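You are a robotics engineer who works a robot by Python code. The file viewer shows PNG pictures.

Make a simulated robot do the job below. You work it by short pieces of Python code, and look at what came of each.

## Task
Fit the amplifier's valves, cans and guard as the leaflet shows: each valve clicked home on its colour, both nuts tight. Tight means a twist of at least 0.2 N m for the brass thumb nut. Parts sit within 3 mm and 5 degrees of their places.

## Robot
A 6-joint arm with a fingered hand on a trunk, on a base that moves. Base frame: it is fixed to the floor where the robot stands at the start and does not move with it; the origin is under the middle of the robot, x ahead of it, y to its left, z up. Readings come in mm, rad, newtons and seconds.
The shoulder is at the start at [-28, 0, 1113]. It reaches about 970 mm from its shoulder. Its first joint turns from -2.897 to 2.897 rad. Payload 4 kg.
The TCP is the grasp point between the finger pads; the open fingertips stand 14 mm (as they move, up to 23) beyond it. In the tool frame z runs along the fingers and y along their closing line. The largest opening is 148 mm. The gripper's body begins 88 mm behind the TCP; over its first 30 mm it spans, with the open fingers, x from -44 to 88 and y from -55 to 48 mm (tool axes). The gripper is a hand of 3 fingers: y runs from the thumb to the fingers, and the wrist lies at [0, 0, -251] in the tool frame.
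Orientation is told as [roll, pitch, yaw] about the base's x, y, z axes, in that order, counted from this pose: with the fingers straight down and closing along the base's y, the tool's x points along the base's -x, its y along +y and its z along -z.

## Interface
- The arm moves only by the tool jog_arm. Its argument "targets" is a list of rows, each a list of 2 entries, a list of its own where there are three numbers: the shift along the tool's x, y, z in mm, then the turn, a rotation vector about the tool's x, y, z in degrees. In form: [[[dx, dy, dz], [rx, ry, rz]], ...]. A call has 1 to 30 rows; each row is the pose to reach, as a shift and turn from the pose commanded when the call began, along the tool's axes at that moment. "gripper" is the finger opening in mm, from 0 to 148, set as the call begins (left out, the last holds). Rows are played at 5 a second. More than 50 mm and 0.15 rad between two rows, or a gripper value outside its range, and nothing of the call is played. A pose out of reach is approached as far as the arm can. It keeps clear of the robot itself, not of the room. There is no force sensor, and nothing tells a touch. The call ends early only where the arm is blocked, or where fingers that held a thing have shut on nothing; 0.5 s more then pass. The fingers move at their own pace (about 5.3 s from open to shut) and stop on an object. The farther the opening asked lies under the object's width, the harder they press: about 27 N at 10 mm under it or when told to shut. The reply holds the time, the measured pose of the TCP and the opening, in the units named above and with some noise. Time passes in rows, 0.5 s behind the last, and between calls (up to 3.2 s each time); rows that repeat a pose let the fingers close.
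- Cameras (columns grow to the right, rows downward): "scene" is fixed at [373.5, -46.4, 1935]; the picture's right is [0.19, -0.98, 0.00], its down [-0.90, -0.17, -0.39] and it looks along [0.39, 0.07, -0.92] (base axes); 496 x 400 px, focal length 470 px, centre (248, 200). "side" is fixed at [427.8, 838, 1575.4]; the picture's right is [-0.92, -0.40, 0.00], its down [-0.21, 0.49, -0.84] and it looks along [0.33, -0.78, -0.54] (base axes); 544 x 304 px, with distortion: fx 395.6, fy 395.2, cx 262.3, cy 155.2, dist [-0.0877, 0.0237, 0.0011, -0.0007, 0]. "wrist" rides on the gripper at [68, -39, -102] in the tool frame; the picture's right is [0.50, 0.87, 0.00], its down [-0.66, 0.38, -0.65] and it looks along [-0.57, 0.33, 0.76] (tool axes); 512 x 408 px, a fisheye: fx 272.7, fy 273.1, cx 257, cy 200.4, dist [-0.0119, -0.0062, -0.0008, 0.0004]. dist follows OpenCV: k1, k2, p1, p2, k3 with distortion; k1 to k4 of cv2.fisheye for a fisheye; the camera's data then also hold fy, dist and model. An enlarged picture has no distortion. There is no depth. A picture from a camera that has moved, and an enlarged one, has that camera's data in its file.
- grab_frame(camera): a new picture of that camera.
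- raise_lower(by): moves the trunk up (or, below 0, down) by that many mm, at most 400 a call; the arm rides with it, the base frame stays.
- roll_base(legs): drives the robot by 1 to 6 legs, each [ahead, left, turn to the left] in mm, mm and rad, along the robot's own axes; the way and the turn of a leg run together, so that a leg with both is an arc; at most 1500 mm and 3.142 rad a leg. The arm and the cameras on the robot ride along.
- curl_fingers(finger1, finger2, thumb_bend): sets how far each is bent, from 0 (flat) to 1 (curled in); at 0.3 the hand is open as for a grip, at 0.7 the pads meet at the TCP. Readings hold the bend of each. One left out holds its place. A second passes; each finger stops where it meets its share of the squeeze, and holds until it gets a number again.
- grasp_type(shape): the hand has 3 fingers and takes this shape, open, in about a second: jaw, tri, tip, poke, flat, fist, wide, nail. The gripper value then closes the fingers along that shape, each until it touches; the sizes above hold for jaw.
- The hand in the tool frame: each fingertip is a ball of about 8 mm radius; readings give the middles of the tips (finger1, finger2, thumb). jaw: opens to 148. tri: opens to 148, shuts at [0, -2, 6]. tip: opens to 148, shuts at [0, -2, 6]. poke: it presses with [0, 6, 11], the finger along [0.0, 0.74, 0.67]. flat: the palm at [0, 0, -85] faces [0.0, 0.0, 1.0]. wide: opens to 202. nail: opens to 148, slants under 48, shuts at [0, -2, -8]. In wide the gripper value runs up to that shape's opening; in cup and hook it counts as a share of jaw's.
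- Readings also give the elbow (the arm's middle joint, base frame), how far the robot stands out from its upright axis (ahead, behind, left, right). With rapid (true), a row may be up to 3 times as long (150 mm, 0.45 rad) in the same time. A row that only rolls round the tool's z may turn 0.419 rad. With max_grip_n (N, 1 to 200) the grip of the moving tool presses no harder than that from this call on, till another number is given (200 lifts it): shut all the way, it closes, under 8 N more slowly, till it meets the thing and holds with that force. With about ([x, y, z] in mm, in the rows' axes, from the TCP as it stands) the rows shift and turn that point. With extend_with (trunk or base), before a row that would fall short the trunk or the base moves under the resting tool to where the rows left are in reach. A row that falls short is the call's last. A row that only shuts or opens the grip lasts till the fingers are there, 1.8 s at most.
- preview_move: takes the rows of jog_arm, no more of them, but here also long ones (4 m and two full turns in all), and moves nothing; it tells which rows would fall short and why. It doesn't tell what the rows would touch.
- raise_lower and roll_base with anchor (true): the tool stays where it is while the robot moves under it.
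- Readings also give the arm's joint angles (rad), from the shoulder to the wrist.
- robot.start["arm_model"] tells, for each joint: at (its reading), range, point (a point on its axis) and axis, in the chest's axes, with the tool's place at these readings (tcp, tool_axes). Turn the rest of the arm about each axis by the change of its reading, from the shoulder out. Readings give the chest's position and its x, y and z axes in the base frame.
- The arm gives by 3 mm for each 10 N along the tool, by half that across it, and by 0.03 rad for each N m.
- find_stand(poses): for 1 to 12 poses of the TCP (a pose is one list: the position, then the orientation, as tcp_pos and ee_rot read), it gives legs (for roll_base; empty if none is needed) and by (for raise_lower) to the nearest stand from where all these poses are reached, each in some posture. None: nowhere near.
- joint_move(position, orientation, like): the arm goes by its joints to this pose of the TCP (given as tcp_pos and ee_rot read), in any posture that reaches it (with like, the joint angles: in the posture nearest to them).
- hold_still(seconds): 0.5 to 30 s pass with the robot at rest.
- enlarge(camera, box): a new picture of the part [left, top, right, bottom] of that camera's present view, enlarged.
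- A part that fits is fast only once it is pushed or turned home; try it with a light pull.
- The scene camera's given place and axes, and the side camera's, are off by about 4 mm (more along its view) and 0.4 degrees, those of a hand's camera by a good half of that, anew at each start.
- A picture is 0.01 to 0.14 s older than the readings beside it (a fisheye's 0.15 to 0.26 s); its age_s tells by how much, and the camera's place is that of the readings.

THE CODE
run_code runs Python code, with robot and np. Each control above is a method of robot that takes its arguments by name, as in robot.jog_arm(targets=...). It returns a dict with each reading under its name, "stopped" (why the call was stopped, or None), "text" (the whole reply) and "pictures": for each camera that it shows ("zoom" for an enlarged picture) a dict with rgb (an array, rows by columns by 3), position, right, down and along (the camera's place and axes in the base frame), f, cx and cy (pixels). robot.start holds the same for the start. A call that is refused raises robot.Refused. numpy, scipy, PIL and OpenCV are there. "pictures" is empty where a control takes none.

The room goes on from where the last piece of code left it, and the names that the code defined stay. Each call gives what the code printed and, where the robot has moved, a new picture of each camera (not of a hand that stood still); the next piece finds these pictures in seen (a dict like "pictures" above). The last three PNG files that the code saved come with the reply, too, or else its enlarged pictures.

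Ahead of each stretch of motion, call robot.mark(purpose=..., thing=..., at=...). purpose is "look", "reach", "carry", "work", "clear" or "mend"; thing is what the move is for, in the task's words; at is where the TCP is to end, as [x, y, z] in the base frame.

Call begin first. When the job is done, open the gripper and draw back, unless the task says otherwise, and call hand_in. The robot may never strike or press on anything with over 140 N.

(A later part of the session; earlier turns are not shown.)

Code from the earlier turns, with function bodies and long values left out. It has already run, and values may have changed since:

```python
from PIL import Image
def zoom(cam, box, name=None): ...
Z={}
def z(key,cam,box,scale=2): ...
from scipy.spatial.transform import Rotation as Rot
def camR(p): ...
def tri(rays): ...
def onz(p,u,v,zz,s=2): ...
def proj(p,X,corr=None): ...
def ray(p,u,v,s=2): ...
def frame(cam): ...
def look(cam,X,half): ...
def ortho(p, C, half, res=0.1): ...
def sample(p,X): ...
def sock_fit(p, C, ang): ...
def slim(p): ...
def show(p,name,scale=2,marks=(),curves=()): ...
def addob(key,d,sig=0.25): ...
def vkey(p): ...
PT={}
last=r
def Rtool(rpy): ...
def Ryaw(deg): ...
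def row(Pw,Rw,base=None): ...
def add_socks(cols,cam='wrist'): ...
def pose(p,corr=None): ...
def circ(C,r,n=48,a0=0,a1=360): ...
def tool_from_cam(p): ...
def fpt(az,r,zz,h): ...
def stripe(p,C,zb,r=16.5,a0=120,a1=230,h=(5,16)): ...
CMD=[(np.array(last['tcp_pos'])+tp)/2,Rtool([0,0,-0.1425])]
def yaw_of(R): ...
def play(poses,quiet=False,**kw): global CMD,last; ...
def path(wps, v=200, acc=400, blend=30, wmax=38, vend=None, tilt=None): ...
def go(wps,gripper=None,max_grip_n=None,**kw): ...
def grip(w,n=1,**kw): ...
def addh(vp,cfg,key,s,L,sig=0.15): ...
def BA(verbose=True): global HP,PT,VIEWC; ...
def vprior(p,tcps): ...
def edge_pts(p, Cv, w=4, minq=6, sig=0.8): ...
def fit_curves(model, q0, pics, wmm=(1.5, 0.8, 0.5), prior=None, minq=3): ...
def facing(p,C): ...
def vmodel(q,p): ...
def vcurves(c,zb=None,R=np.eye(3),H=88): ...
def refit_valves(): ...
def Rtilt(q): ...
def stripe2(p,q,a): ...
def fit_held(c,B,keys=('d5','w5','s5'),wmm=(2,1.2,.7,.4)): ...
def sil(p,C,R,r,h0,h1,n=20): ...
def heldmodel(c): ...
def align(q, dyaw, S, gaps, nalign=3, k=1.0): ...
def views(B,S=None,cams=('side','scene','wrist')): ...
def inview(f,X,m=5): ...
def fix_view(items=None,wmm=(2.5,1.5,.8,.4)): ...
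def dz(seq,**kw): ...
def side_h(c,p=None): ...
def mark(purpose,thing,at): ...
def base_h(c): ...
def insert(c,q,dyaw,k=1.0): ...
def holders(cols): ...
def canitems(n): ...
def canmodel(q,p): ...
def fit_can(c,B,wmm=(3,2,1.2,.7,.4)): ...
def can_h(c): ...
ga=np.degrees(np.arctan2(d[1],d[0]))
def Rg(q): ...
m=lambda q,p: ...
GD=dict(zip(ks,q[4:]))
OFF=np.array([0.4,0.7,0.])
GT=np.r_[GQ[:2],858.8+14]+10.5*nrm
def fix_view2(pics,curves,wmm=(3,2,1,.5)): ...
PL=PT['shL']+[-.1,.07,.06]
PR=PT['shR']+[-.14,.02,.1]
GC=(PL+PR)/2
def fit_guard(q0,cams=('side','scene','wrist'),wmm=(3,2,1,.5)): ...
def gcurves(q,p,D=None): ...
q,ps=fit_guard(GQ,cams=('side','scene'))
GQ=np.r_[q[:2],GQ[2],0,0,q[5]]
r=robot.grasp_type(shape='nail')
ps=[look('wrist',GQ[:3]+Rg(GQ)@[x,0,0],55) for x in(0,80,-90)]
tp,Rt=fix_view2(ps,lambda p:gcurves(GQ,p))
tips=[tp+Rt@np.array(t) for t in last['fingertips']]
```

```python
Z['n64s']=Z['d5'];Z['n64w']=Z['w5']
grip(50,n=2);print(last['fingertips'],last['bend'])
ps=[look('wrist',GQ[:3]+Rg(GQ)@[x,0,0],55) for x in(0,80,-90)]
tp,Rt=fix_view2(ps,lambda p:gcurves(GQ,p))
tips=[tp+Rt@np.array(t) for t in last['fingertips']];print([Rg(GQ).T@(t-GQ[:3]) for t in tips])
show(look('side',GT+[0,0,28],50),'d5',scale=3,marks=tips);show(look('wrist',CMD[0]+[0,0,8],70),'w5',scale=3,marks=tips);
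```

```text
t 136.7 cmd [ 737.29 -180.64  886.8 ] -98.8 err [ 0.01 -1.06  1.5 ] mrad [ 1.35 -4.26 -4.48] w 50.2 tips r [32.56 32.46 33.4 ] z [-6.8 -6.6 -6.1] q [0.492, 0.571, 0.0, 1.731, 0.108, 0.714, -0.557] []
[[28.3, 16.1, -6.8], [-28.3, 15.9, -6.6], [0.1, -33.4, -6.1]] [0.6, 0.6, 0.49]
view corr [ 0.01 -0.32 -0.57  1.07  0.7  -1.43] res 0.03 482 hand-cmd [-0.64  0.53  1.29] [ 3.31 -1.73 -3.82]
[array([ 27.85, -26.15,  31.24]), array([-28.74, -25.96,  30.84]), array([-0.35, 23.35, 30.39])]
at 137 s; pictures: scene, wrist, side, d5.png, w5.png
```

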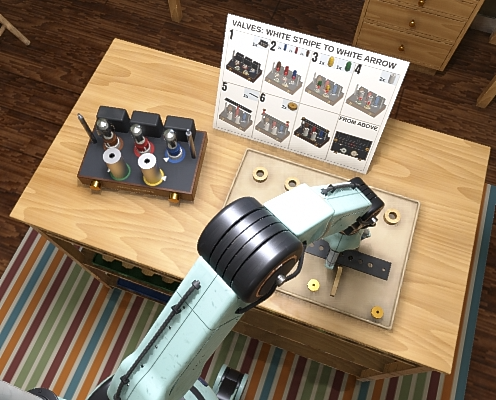

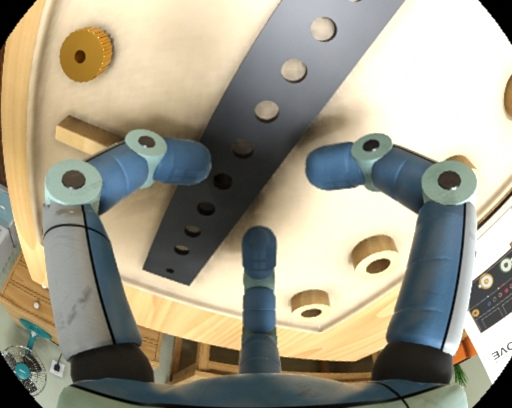

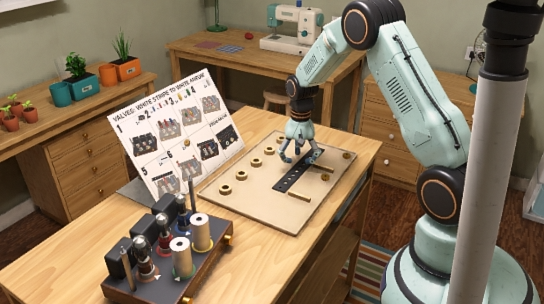

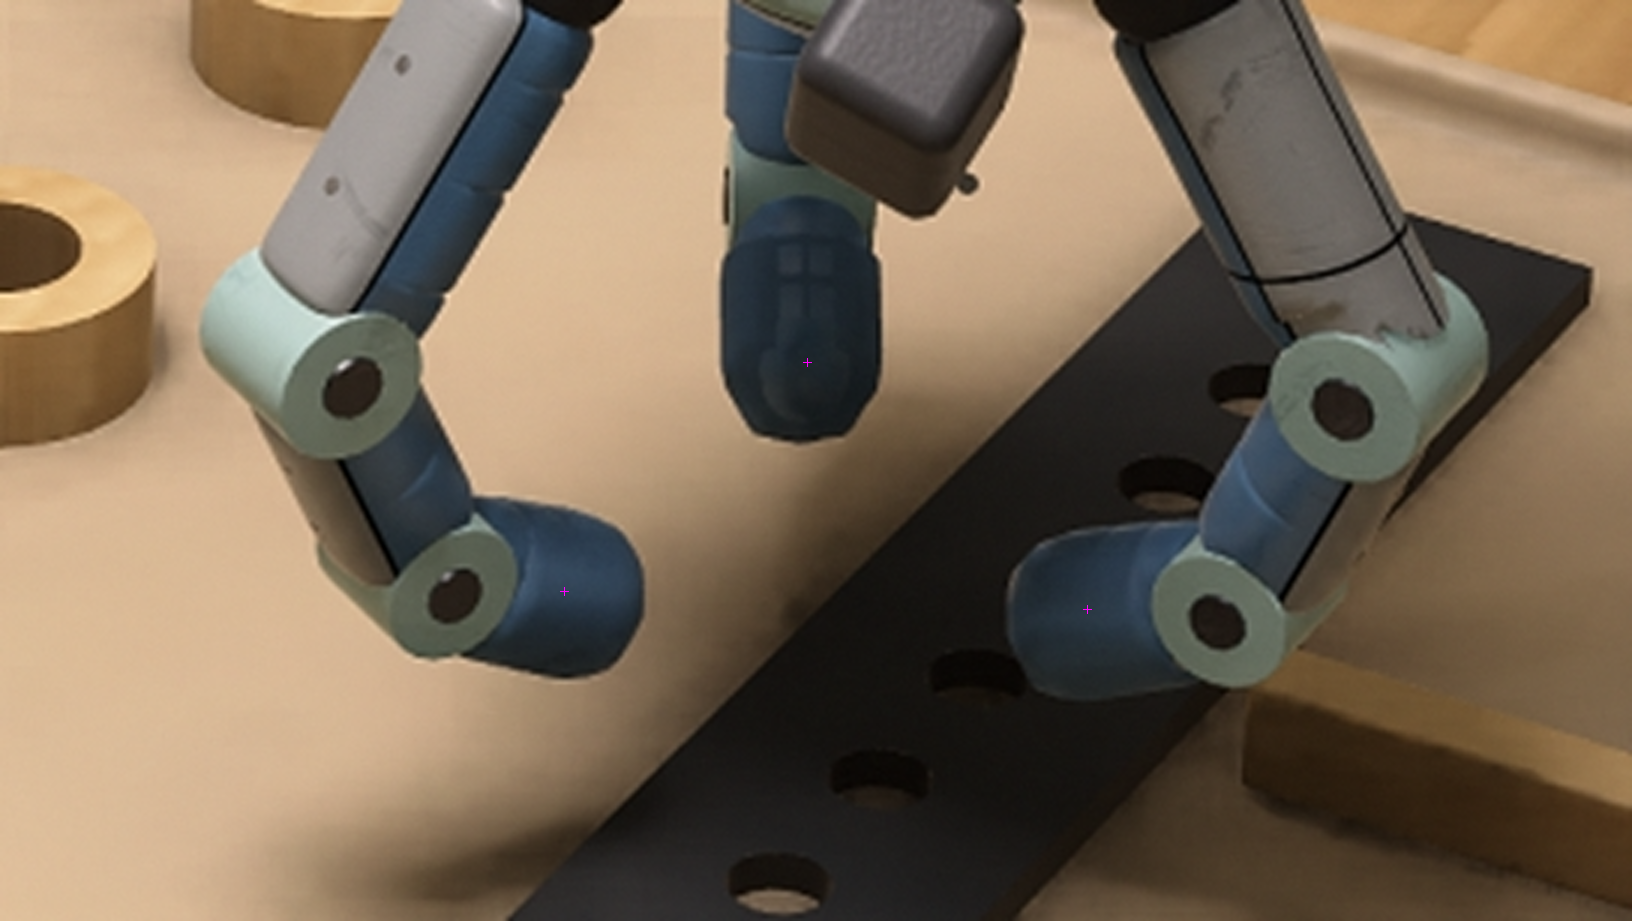

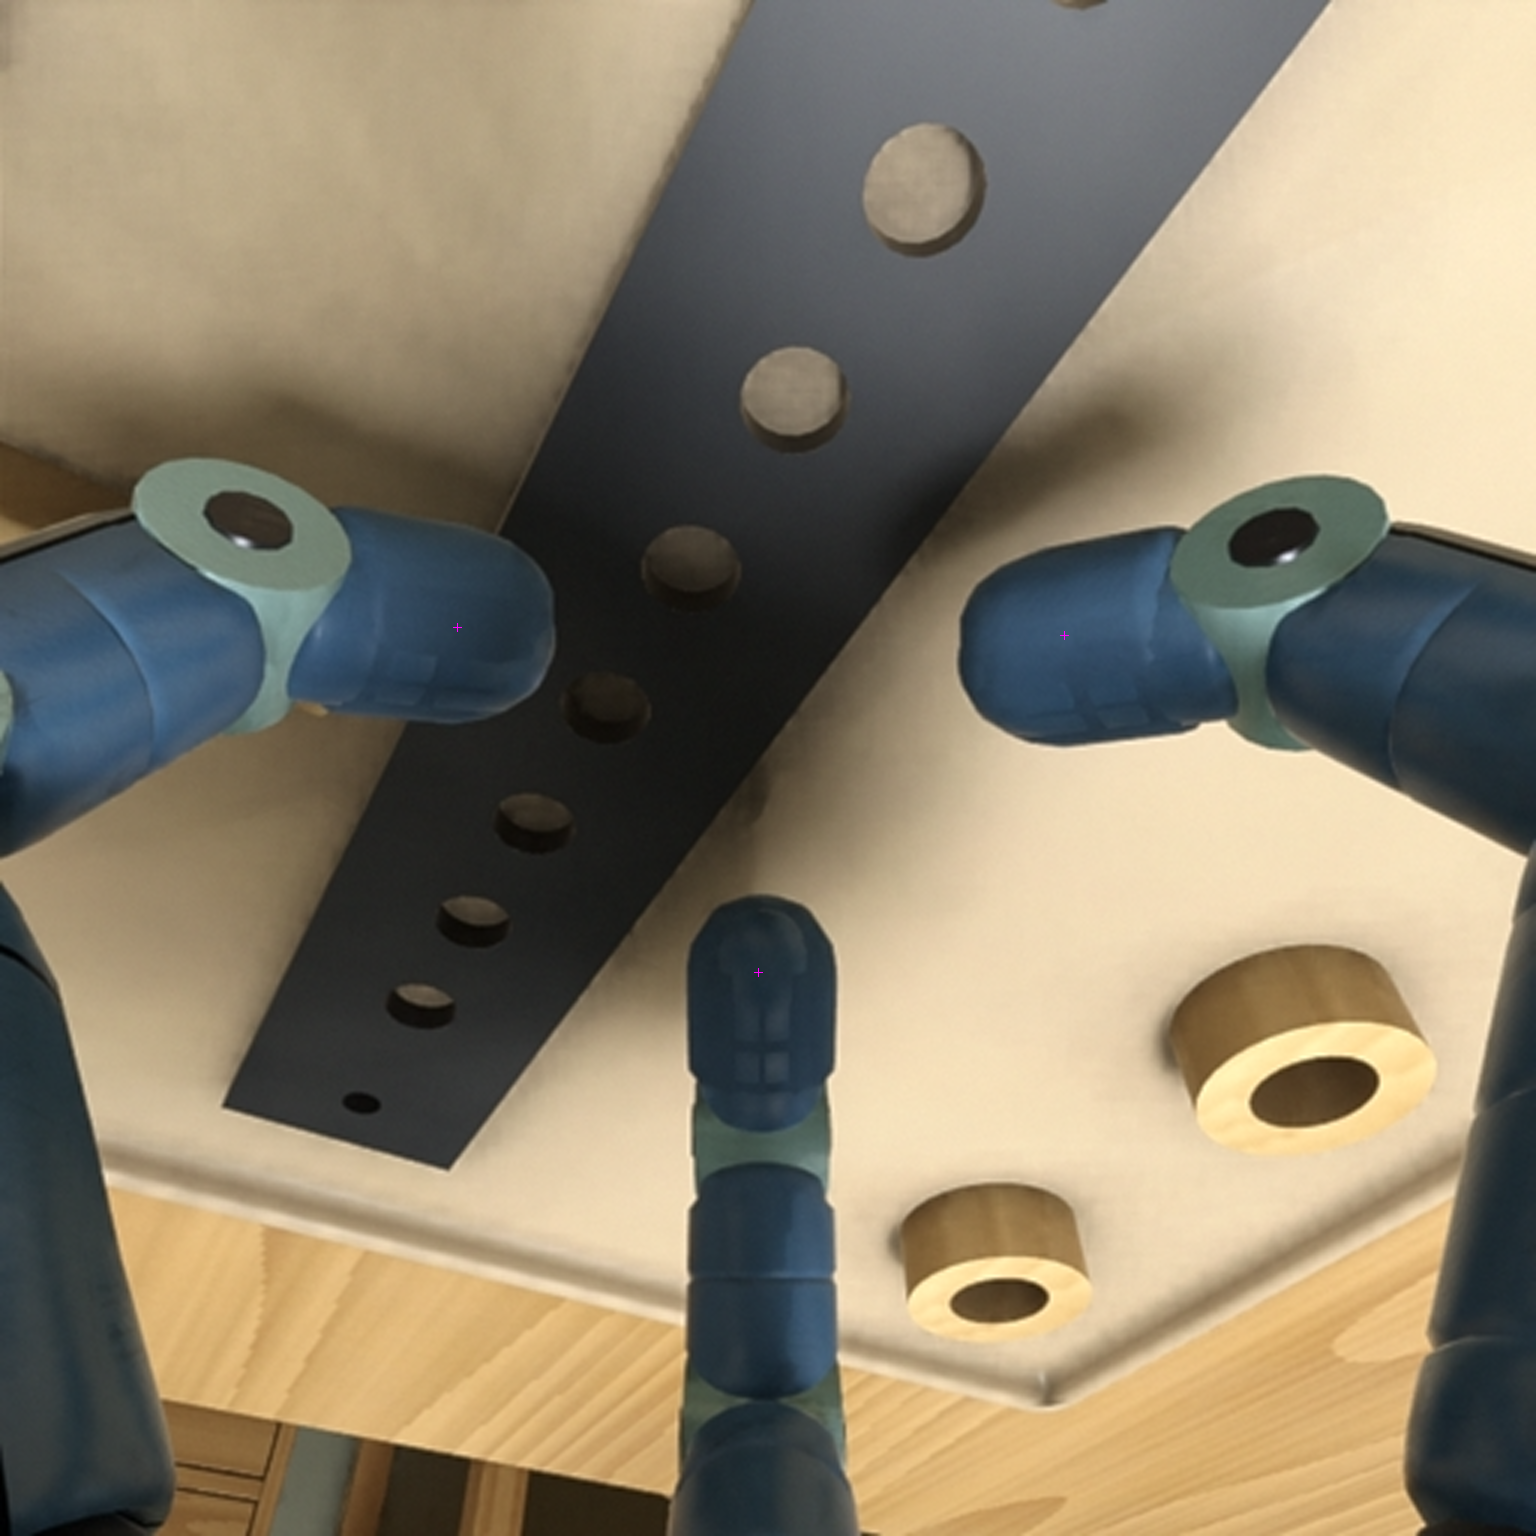

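```python
Z['n50s']=Z['d5'];Z['n50w']=Z['w5']
R_g=Rg(GQ);gyaw=np.degrees(GQ[5]/1000)
tiltv=R_g[:,1]*np.radians(7.0);Rgr=Rot.from_rotvec(tiltv).as_matrix()@Ryaw(gyaw)
OFF=np.array([-0.3,0.4,1.6])
mid=np.r_[GQ[:2],858.8+8.6]+R_g@[-5,0,0]   # middle between the two fingertips when they stand on the tray
GT2=mid-Rgr@np.array([0,17,-5.]);print(GT2)
mark('mend','guard',GT2)
go([(GT2-OFF+[0,0,16],gyaw)],gripper=55,v=60,acc=200,tilt=tiltv);print(last['fingertips'])
def gview():
    global tp,Rt,tips
    f=frame('wrist');ps=[look('wrist',GQ[:3]+R_g@[x,0,0],55) for x in(-20,55,-95) if inview(f,GQ[:3]+R_g@[x,0,0])]
    tp,Rt=fix_view2(ps,lambda p:gcurves(GQ,p))
    tips=[tp+Rt@np.array(t) for t in last['fingertips']];print([R_g.T@(t-GQ[:3]) for t in tips]);return ps
ps=gview()
show(look('side',GT2+[0,0,18],45),'d5',scale=3,marks=tips);show(ps[0],'w5',marks=tips,curves=gcurves(GQ,ps[0]));
```

```text
[ 723.25 -200.31  864.51]
t 139.8 cmd [ 723.55 -200.71  878.91] -9.0 err [0.95 0.21 1.19] mrad [2.77 3.61 1.71] w 53.0 tips r [35.49 36.73 34.9 ] z [-3.3 -4.1 -3.5] q [0.483, 0.567, 0.0, 1.775, -0.072, 0.621, -1.979] []
[[31.1, 17.1, -3.3], [-31.9, 18.2, -4.1], [-0.1, -34.9, -3.5]]
view corr [ 0.21 -1.65 -0.52  3.07 -2.25  0.89] res 0.04 391 hand-cmd [-0.61 -0.27  1.12] [ 2.71  3.33 -2.77]
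[array([-5.73, 31.25, 17.61]), array([ -4.72, -31.76,  18.04]), array([-57.42,   0.16,  23.92])]
at 140 s; pictures: scene, wrist, side, d5.png, w5.png
```

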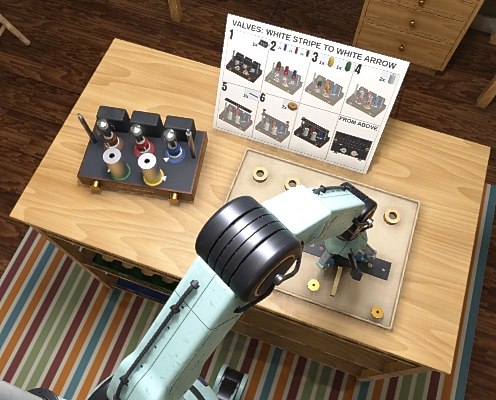

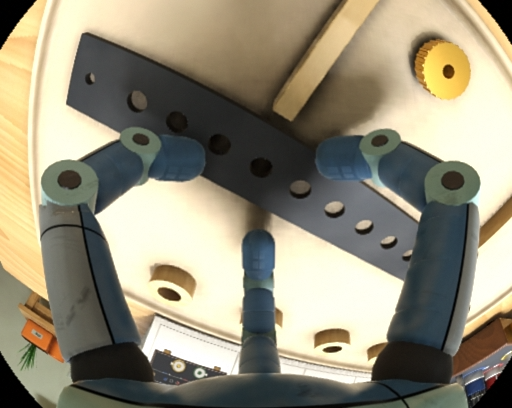

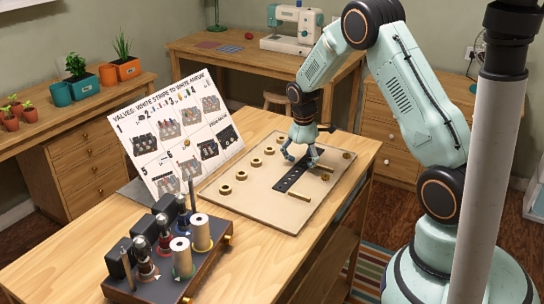

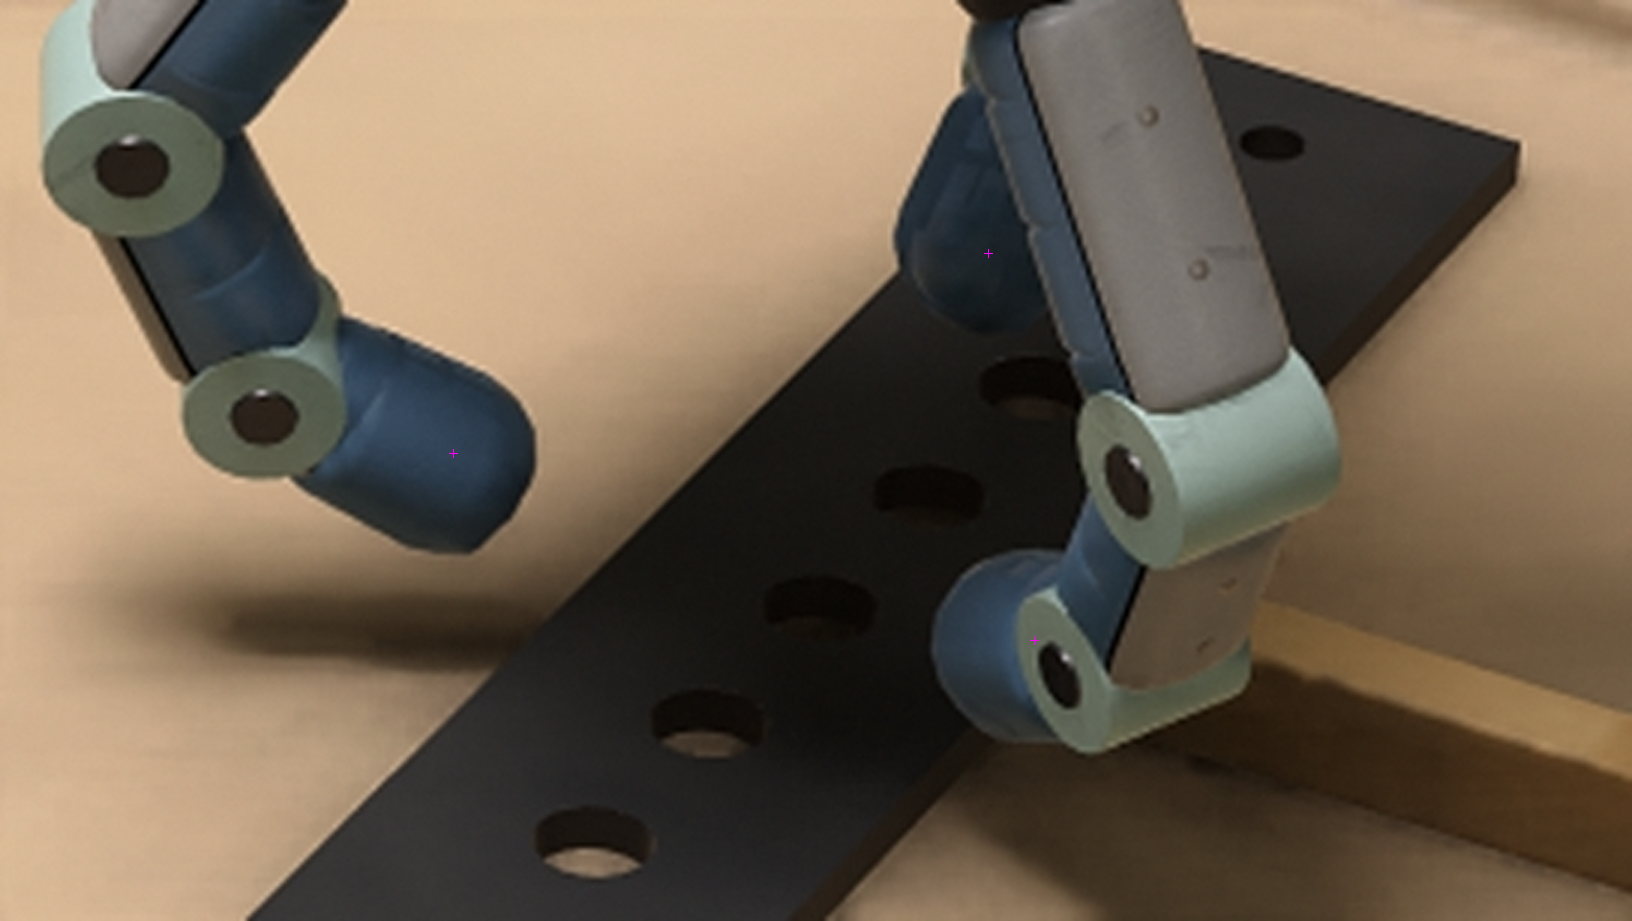

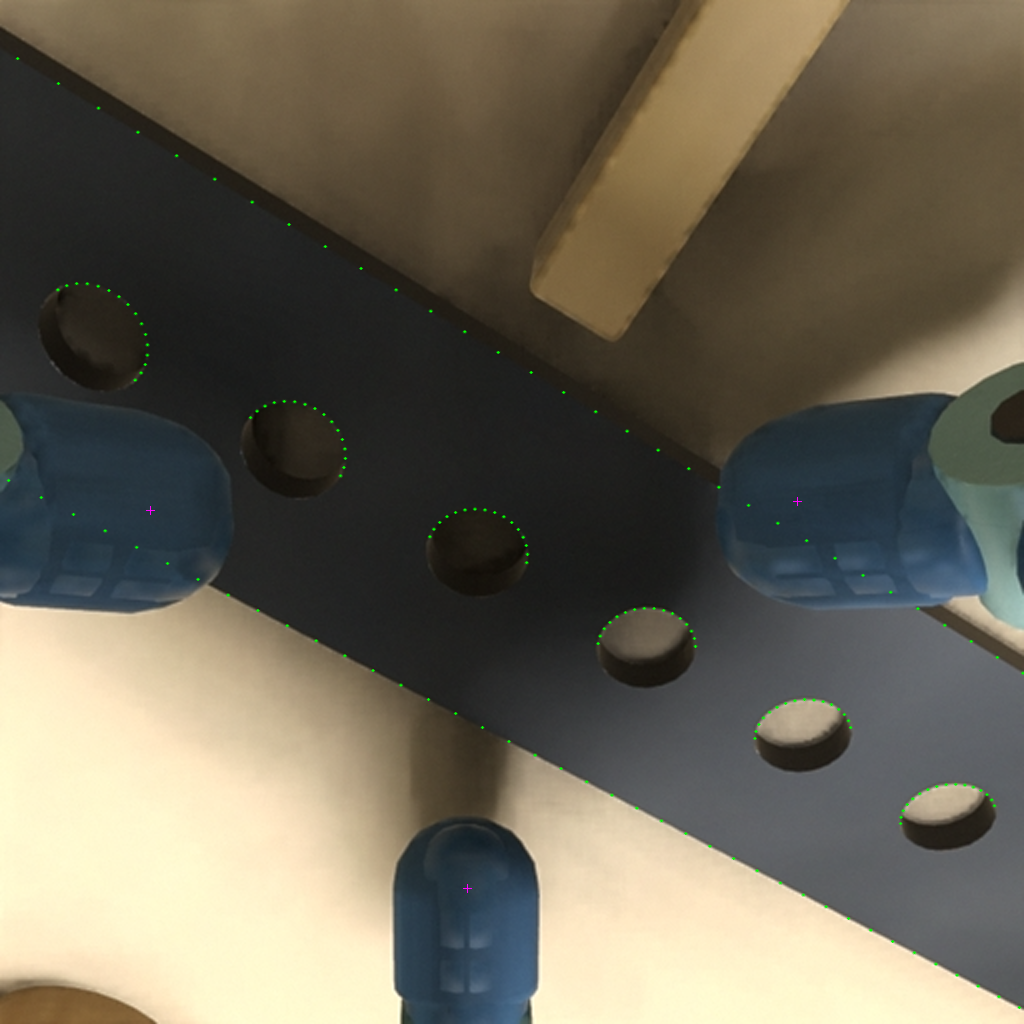

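```python
p0=CMD[0].copy()
play([(p0+R_g@np.array([0,.25,0])+[0,0,d],CMD[1]) for d in [-4,-9,-13,-16,-18,-19.3]])
gview()
grip(35,n=3,max_grip_n=15);print(last['fingertips'],last['bend'])
ps=gview()
p=look('side',GT2+[0,0,3],45);show(p,'d5',scale=3,marks=tips,curves=gcurves(GQ,p));show(ps[0],'w5',marks=tips,curves=gcurves(GQ,ps[0]));
```

```text
t 141.5 cmd [ 723.3  -200.68  859.61] -9.0 err [-0.8   1.18  4.29] mrad [ 6.93 -2.12 -0.28] w 53.7 tips r [35.08 34.55 34.9 ] z [-5.  -4.5 -3.5] q [0.485, 0.599, 0.0, 1.778, -0.066, 0.586, -1.981] []
view corr [-1.21  0.64  0.05  4.18  1.47  1.92] res 0.01 470 hand-cmd [-0.04  0.17  4.71] [7.72 0.8  0.27]
[array([-5.42, 30.75,  3.67]), array([ -5.66, -30.34,   3.07]), array([-56.94,  -0.17,   8.03])]
t 147.0 cmd [ 723.3  -200.68  859.61] -9.0 err [-1.5   1.08 -0.51] mrad [ 2.78  3.61 -1.29] w 40.0 tips r [29.85 29.24 23.7 ] z [ -8.3  -8.5 -11.7] q [0.483, 0.606, 0.0, 1.78, -0.077, 0.579, -1.969] []
[[28.3, 9.5, -8.3], [-27.4, 10.2, -8.5], [-0.4, -23.7, -11.7]] [0.63, 0.63, 0.55]
view corr [-2.22  0.13  0.74 -0.06  8.88 -2.89] res 0.03 292 hand-cmd [-0.16 -0.21 -0.42] [8.28 4.65 6.8 ]
[array([-12.87,  28.34,   2.75]), array([-11.77, -27.35,   2.55]), array([-45.26,  -0.62,   9.76])]
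at 147 s; pictures: scene, wrist, side, d5.png, w5.png
```

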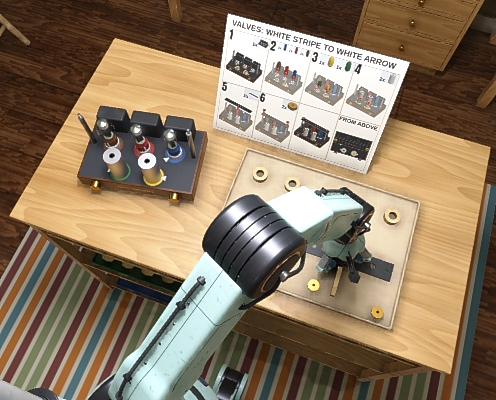

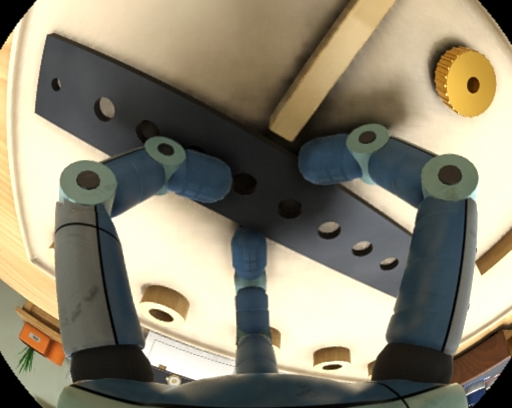

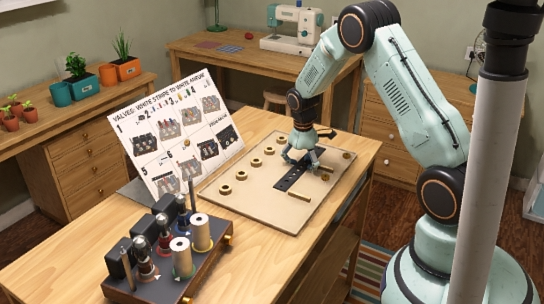

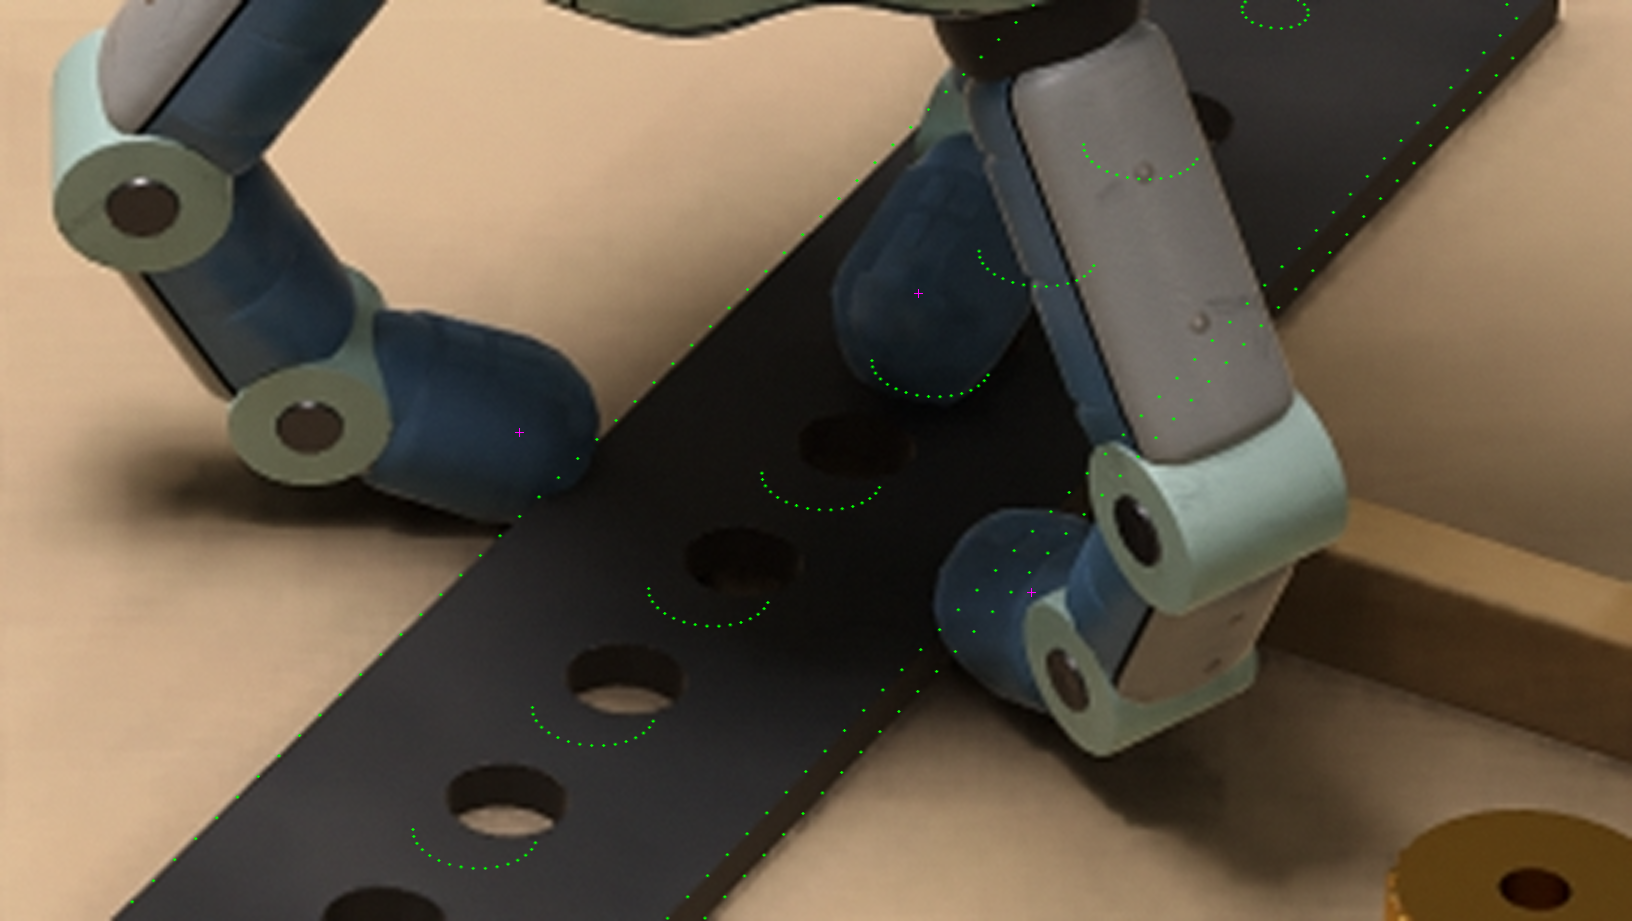

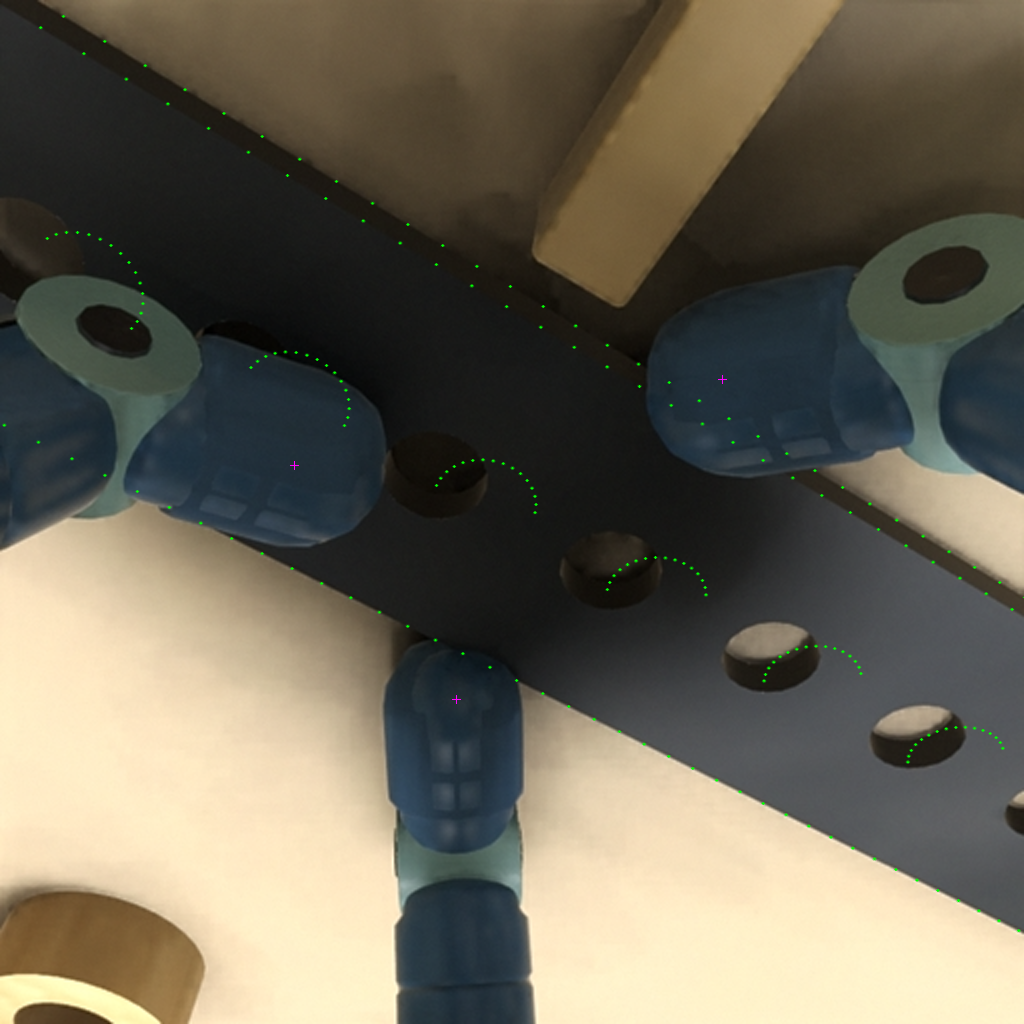

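```python
q,ps=fit_guard(GQ+np.r_[R_g@[-7,0,0],0,0,0],cams=('side','scene'));GQ1=q
mark('carry','guard',GC+[0,-15,5])
dz([2,5,8,10]);print(last['fingertips'],last['bend'])
q,ps=fit_guard(GQ1+[0,0,10,0,0,0],cams=('side','scene'))
p=look('side',q[:3],110);show(p,'d5',scale=3,curves=gcurves(q,p));show(look('wrist',q[:3],60),'w5');
```

```text
guard [ 725.33 -184.3   864.1    -2.29   -1.85 -165.16] 0.05 1003
t 148.1 cmd [ 723.3  -200.68  869.61] -9.0 err [1.2  0.48 0.39] mrad [ 2.46  1.63 -1.28] w 40.0 tips r [29.85 29.24 23.7 ] z [ -8.3  -8.5 -11.7] q [0.483, 0.583, 0.0, 1.782, -0.075, 0.599, -1.97] []
[[28.3, 9.5, -8.3], [-27.4, 10.2, -8.5], [-0.4, -23.7, -11.7]] [0.63, 0.63, 0.55]
guard [ 725.59 -183.83  873.65  -44.13    5.19 -165.07] 0.09 1017
at 148 s; pictures: scene, wrist, side, d5.png, w5.png
```

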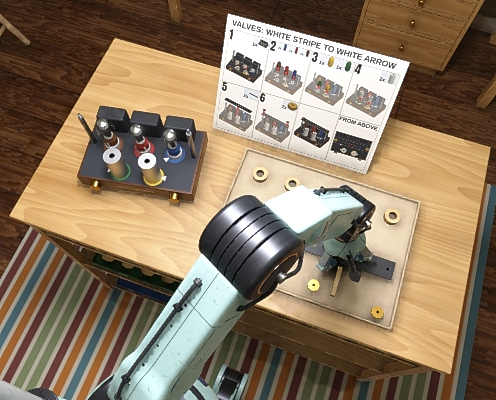

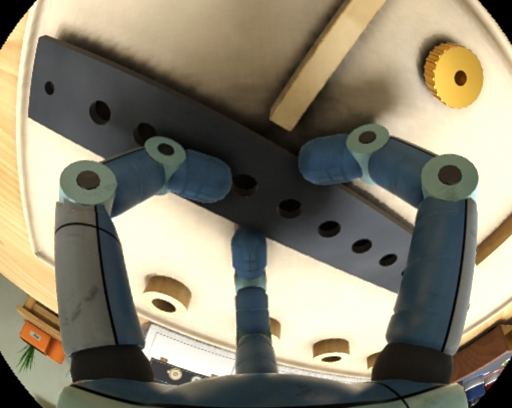

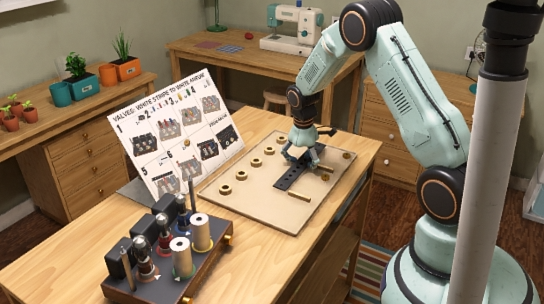

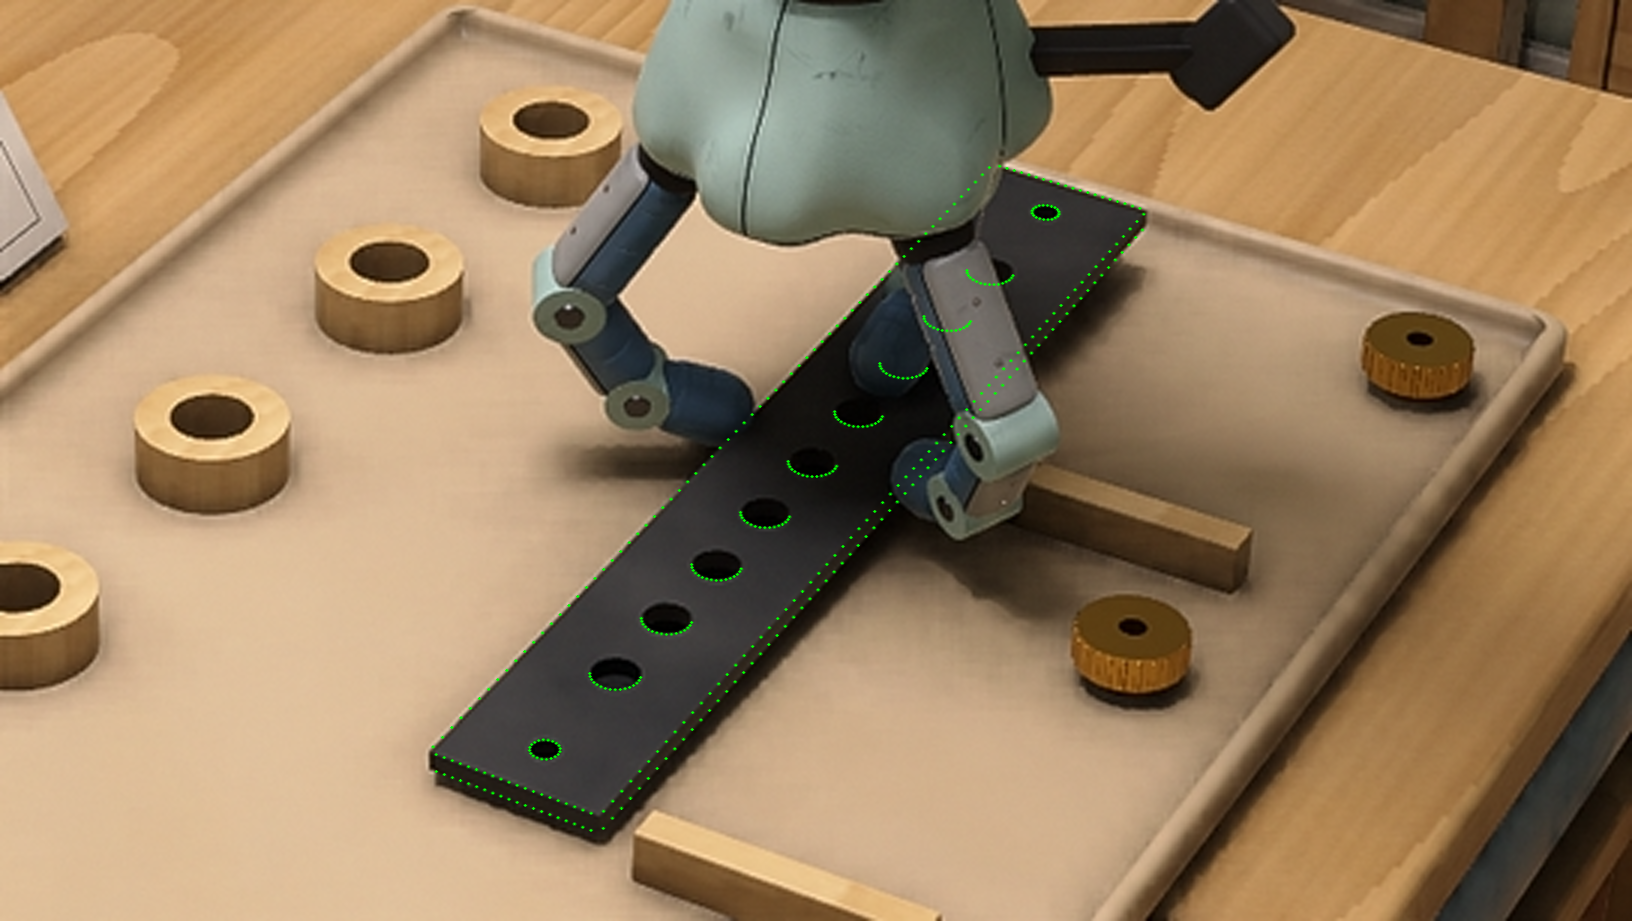

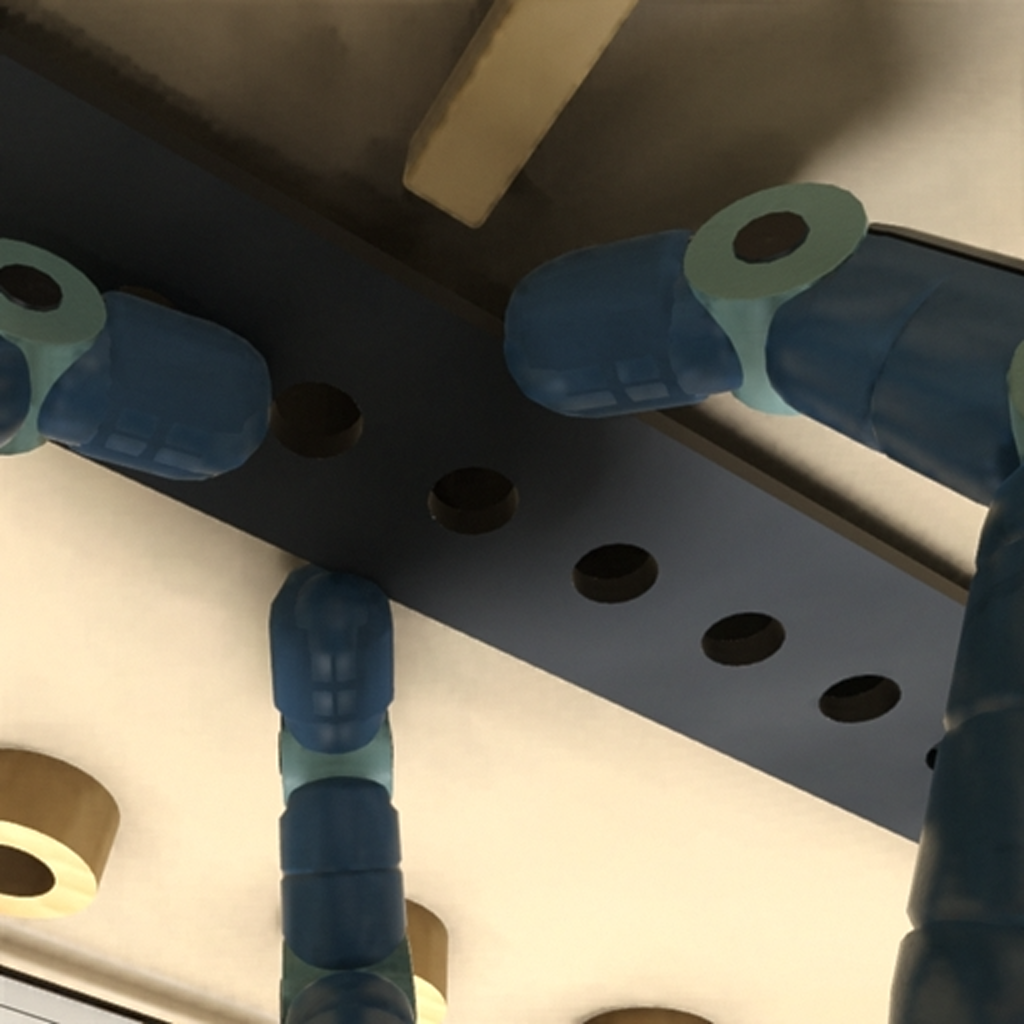

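```python
def tcp_for(q,qt):
    Rc=Rg(qt)@Rg(q).T;return qt[:3]+Rc@(CMD[0]-q[:3]),Rc@CMD[1]
def yt(R):
    y=yaw_of(R);return y,Rot.from_matrix(R@Ryaw(y).T).as_rotvec()
wa=zoom('wrist',[20,25,420,300])['rgb']
d=PL-PR;gfin=(np.arctan2(d[1],d[0])-np.pi/2)*1000;print(gfin)
qt=np.r_[q[:3]+[8,8,45],0,0,q[5]+15];P,R=tcp_for(q,qt);y,tv=yt(R)
go([(CMD[0]+[0,0,22],y),(P,y)],tilt=tv,v=45,acc=120)
q,ps=fit_guard(qt,cams=('side','scene'));print(q-qt,last['fingertips'])
wb=zoom('wrist',[20,25,420,300])['rgb']
Image.fromarray(np.stack([wa[...,1],wb[...,1],wb[...,1]],-1)).resize((1024,1024),Image.BICUBIC).save('cmp.png')
```

```text
27.290220839737866
t 149.8 cmd [ 731.58 -192.51  913.86] -8.2 err [ 1.42  1.51 -0.26] mrad [-2.6  -2.46 -0.32] w 40.1 tips r [29.85 29.24 23.7 ] z [ -8.3  -8.5 -11.7] q [0.483, 0.511, 0.0, 1.749, -0.005, 0.716, -2.047] []
guard [ 734.22 -175.64  918.81   -7.14   -1.29 -149.36] 0.05 1007
[ 0.63  0.19  0.16 -7.14 -1.29  0.7 ] [[28.3, 9.5, -8.3], [-27.4, 10.2, -8.5], [-0.4, -23.7, -11.7]]
at 150 s; pictures: scene, wrist, side, cmp.png
```

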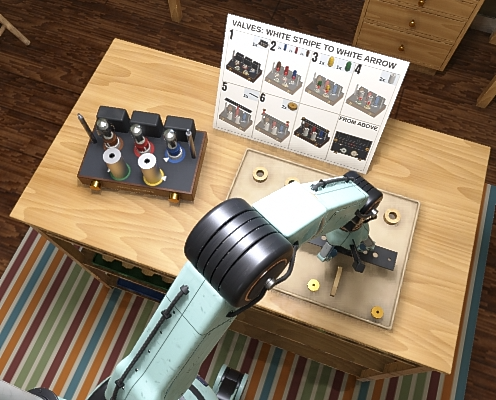

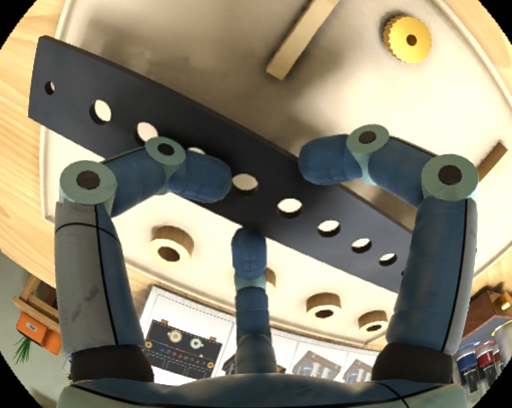

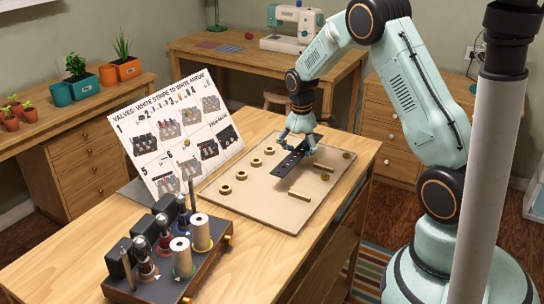

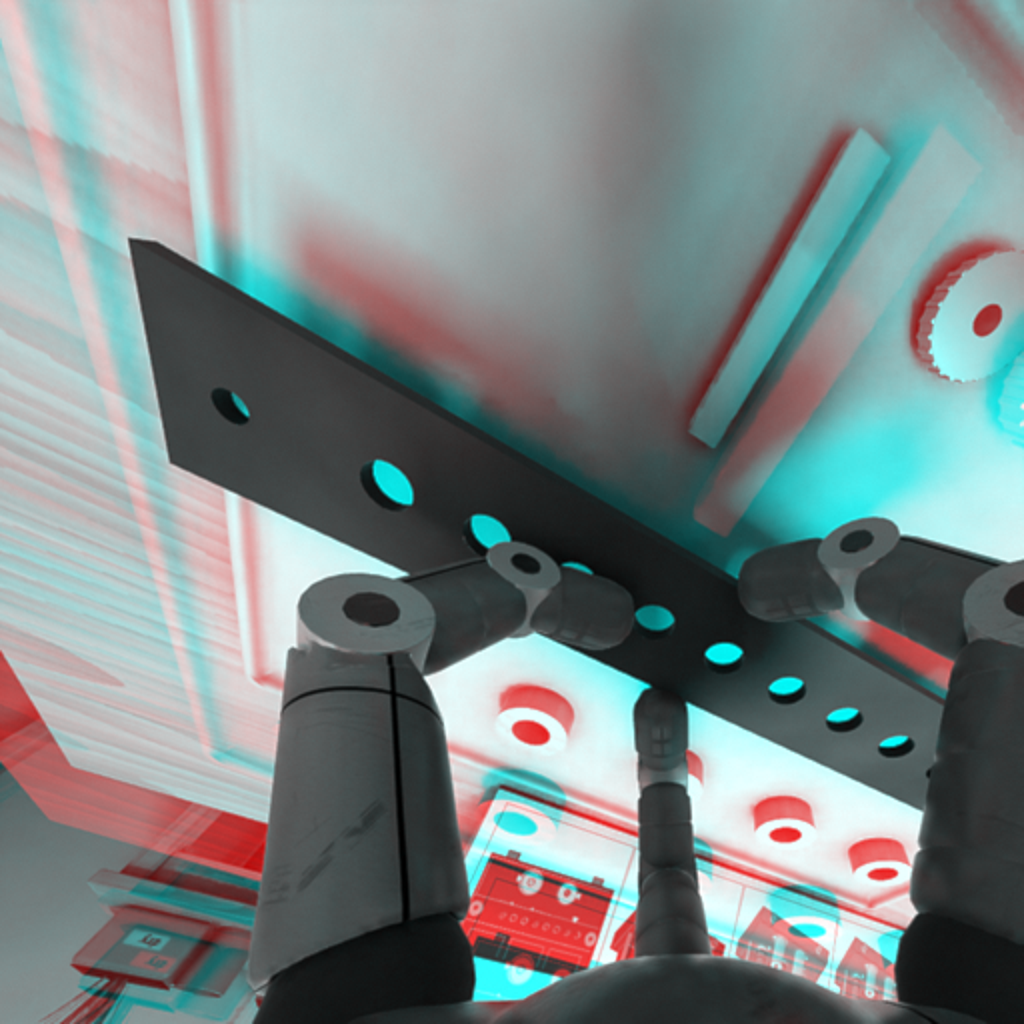

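```python
q[3]*=.6
qt=np.r_[GC[:2],1041,0,0,gfin];P,R=tcp_for(q,qt);y,tv=yt(R)
mark('carry','guard',P-[0,0,21.5])
go([([780,-60,1058],-5),(P+[0,0,22],y),(P,y)],blend=[90,20],tilt=tv,v=140,acc=150,vend=100)
q,ps=fit_guard(qt,cams=('side','scene'))
def ends(q):
    print('L',q[:3]+Rg(q)@[128,0,-4.9]-PL-[0,0,13.45],'R',q[:3]+Rg(q)@[-128,0,-4.9]-PR-[0,0,13.45])
ends(q)
show(ps[2],'d5',curves=gcurves(q,ps[2]));show(ps[3],'s5',curves=gcurves(q,ps[3]));show(ps[5],'s6',curves=gcurves(q,ps[5]));
```

```text
t 155.5 cmd [ 887.58  303.49 1035.98] 1.9 err [0.92 0.81 0.32] mrad [ 4.68  1.45 -4.01] w 40.1 tips r [29.85 29.24 23.7 ] z [ -8.3  -8.5 -11.7] q [-0.49, 0.576, 0.0, 1.229, -0.141, 1.237, -1.211] []
guard [ 887.84  319.82 1041.66    4.76   -2.28   24.6 ] 0.04 1022
L [ 0.97 -0.75  9.48] R [ 0.28 -0.66  8.24]
at 156 s; pictures: scene, wrist, side, d5.png, s5.png, s6.png
```

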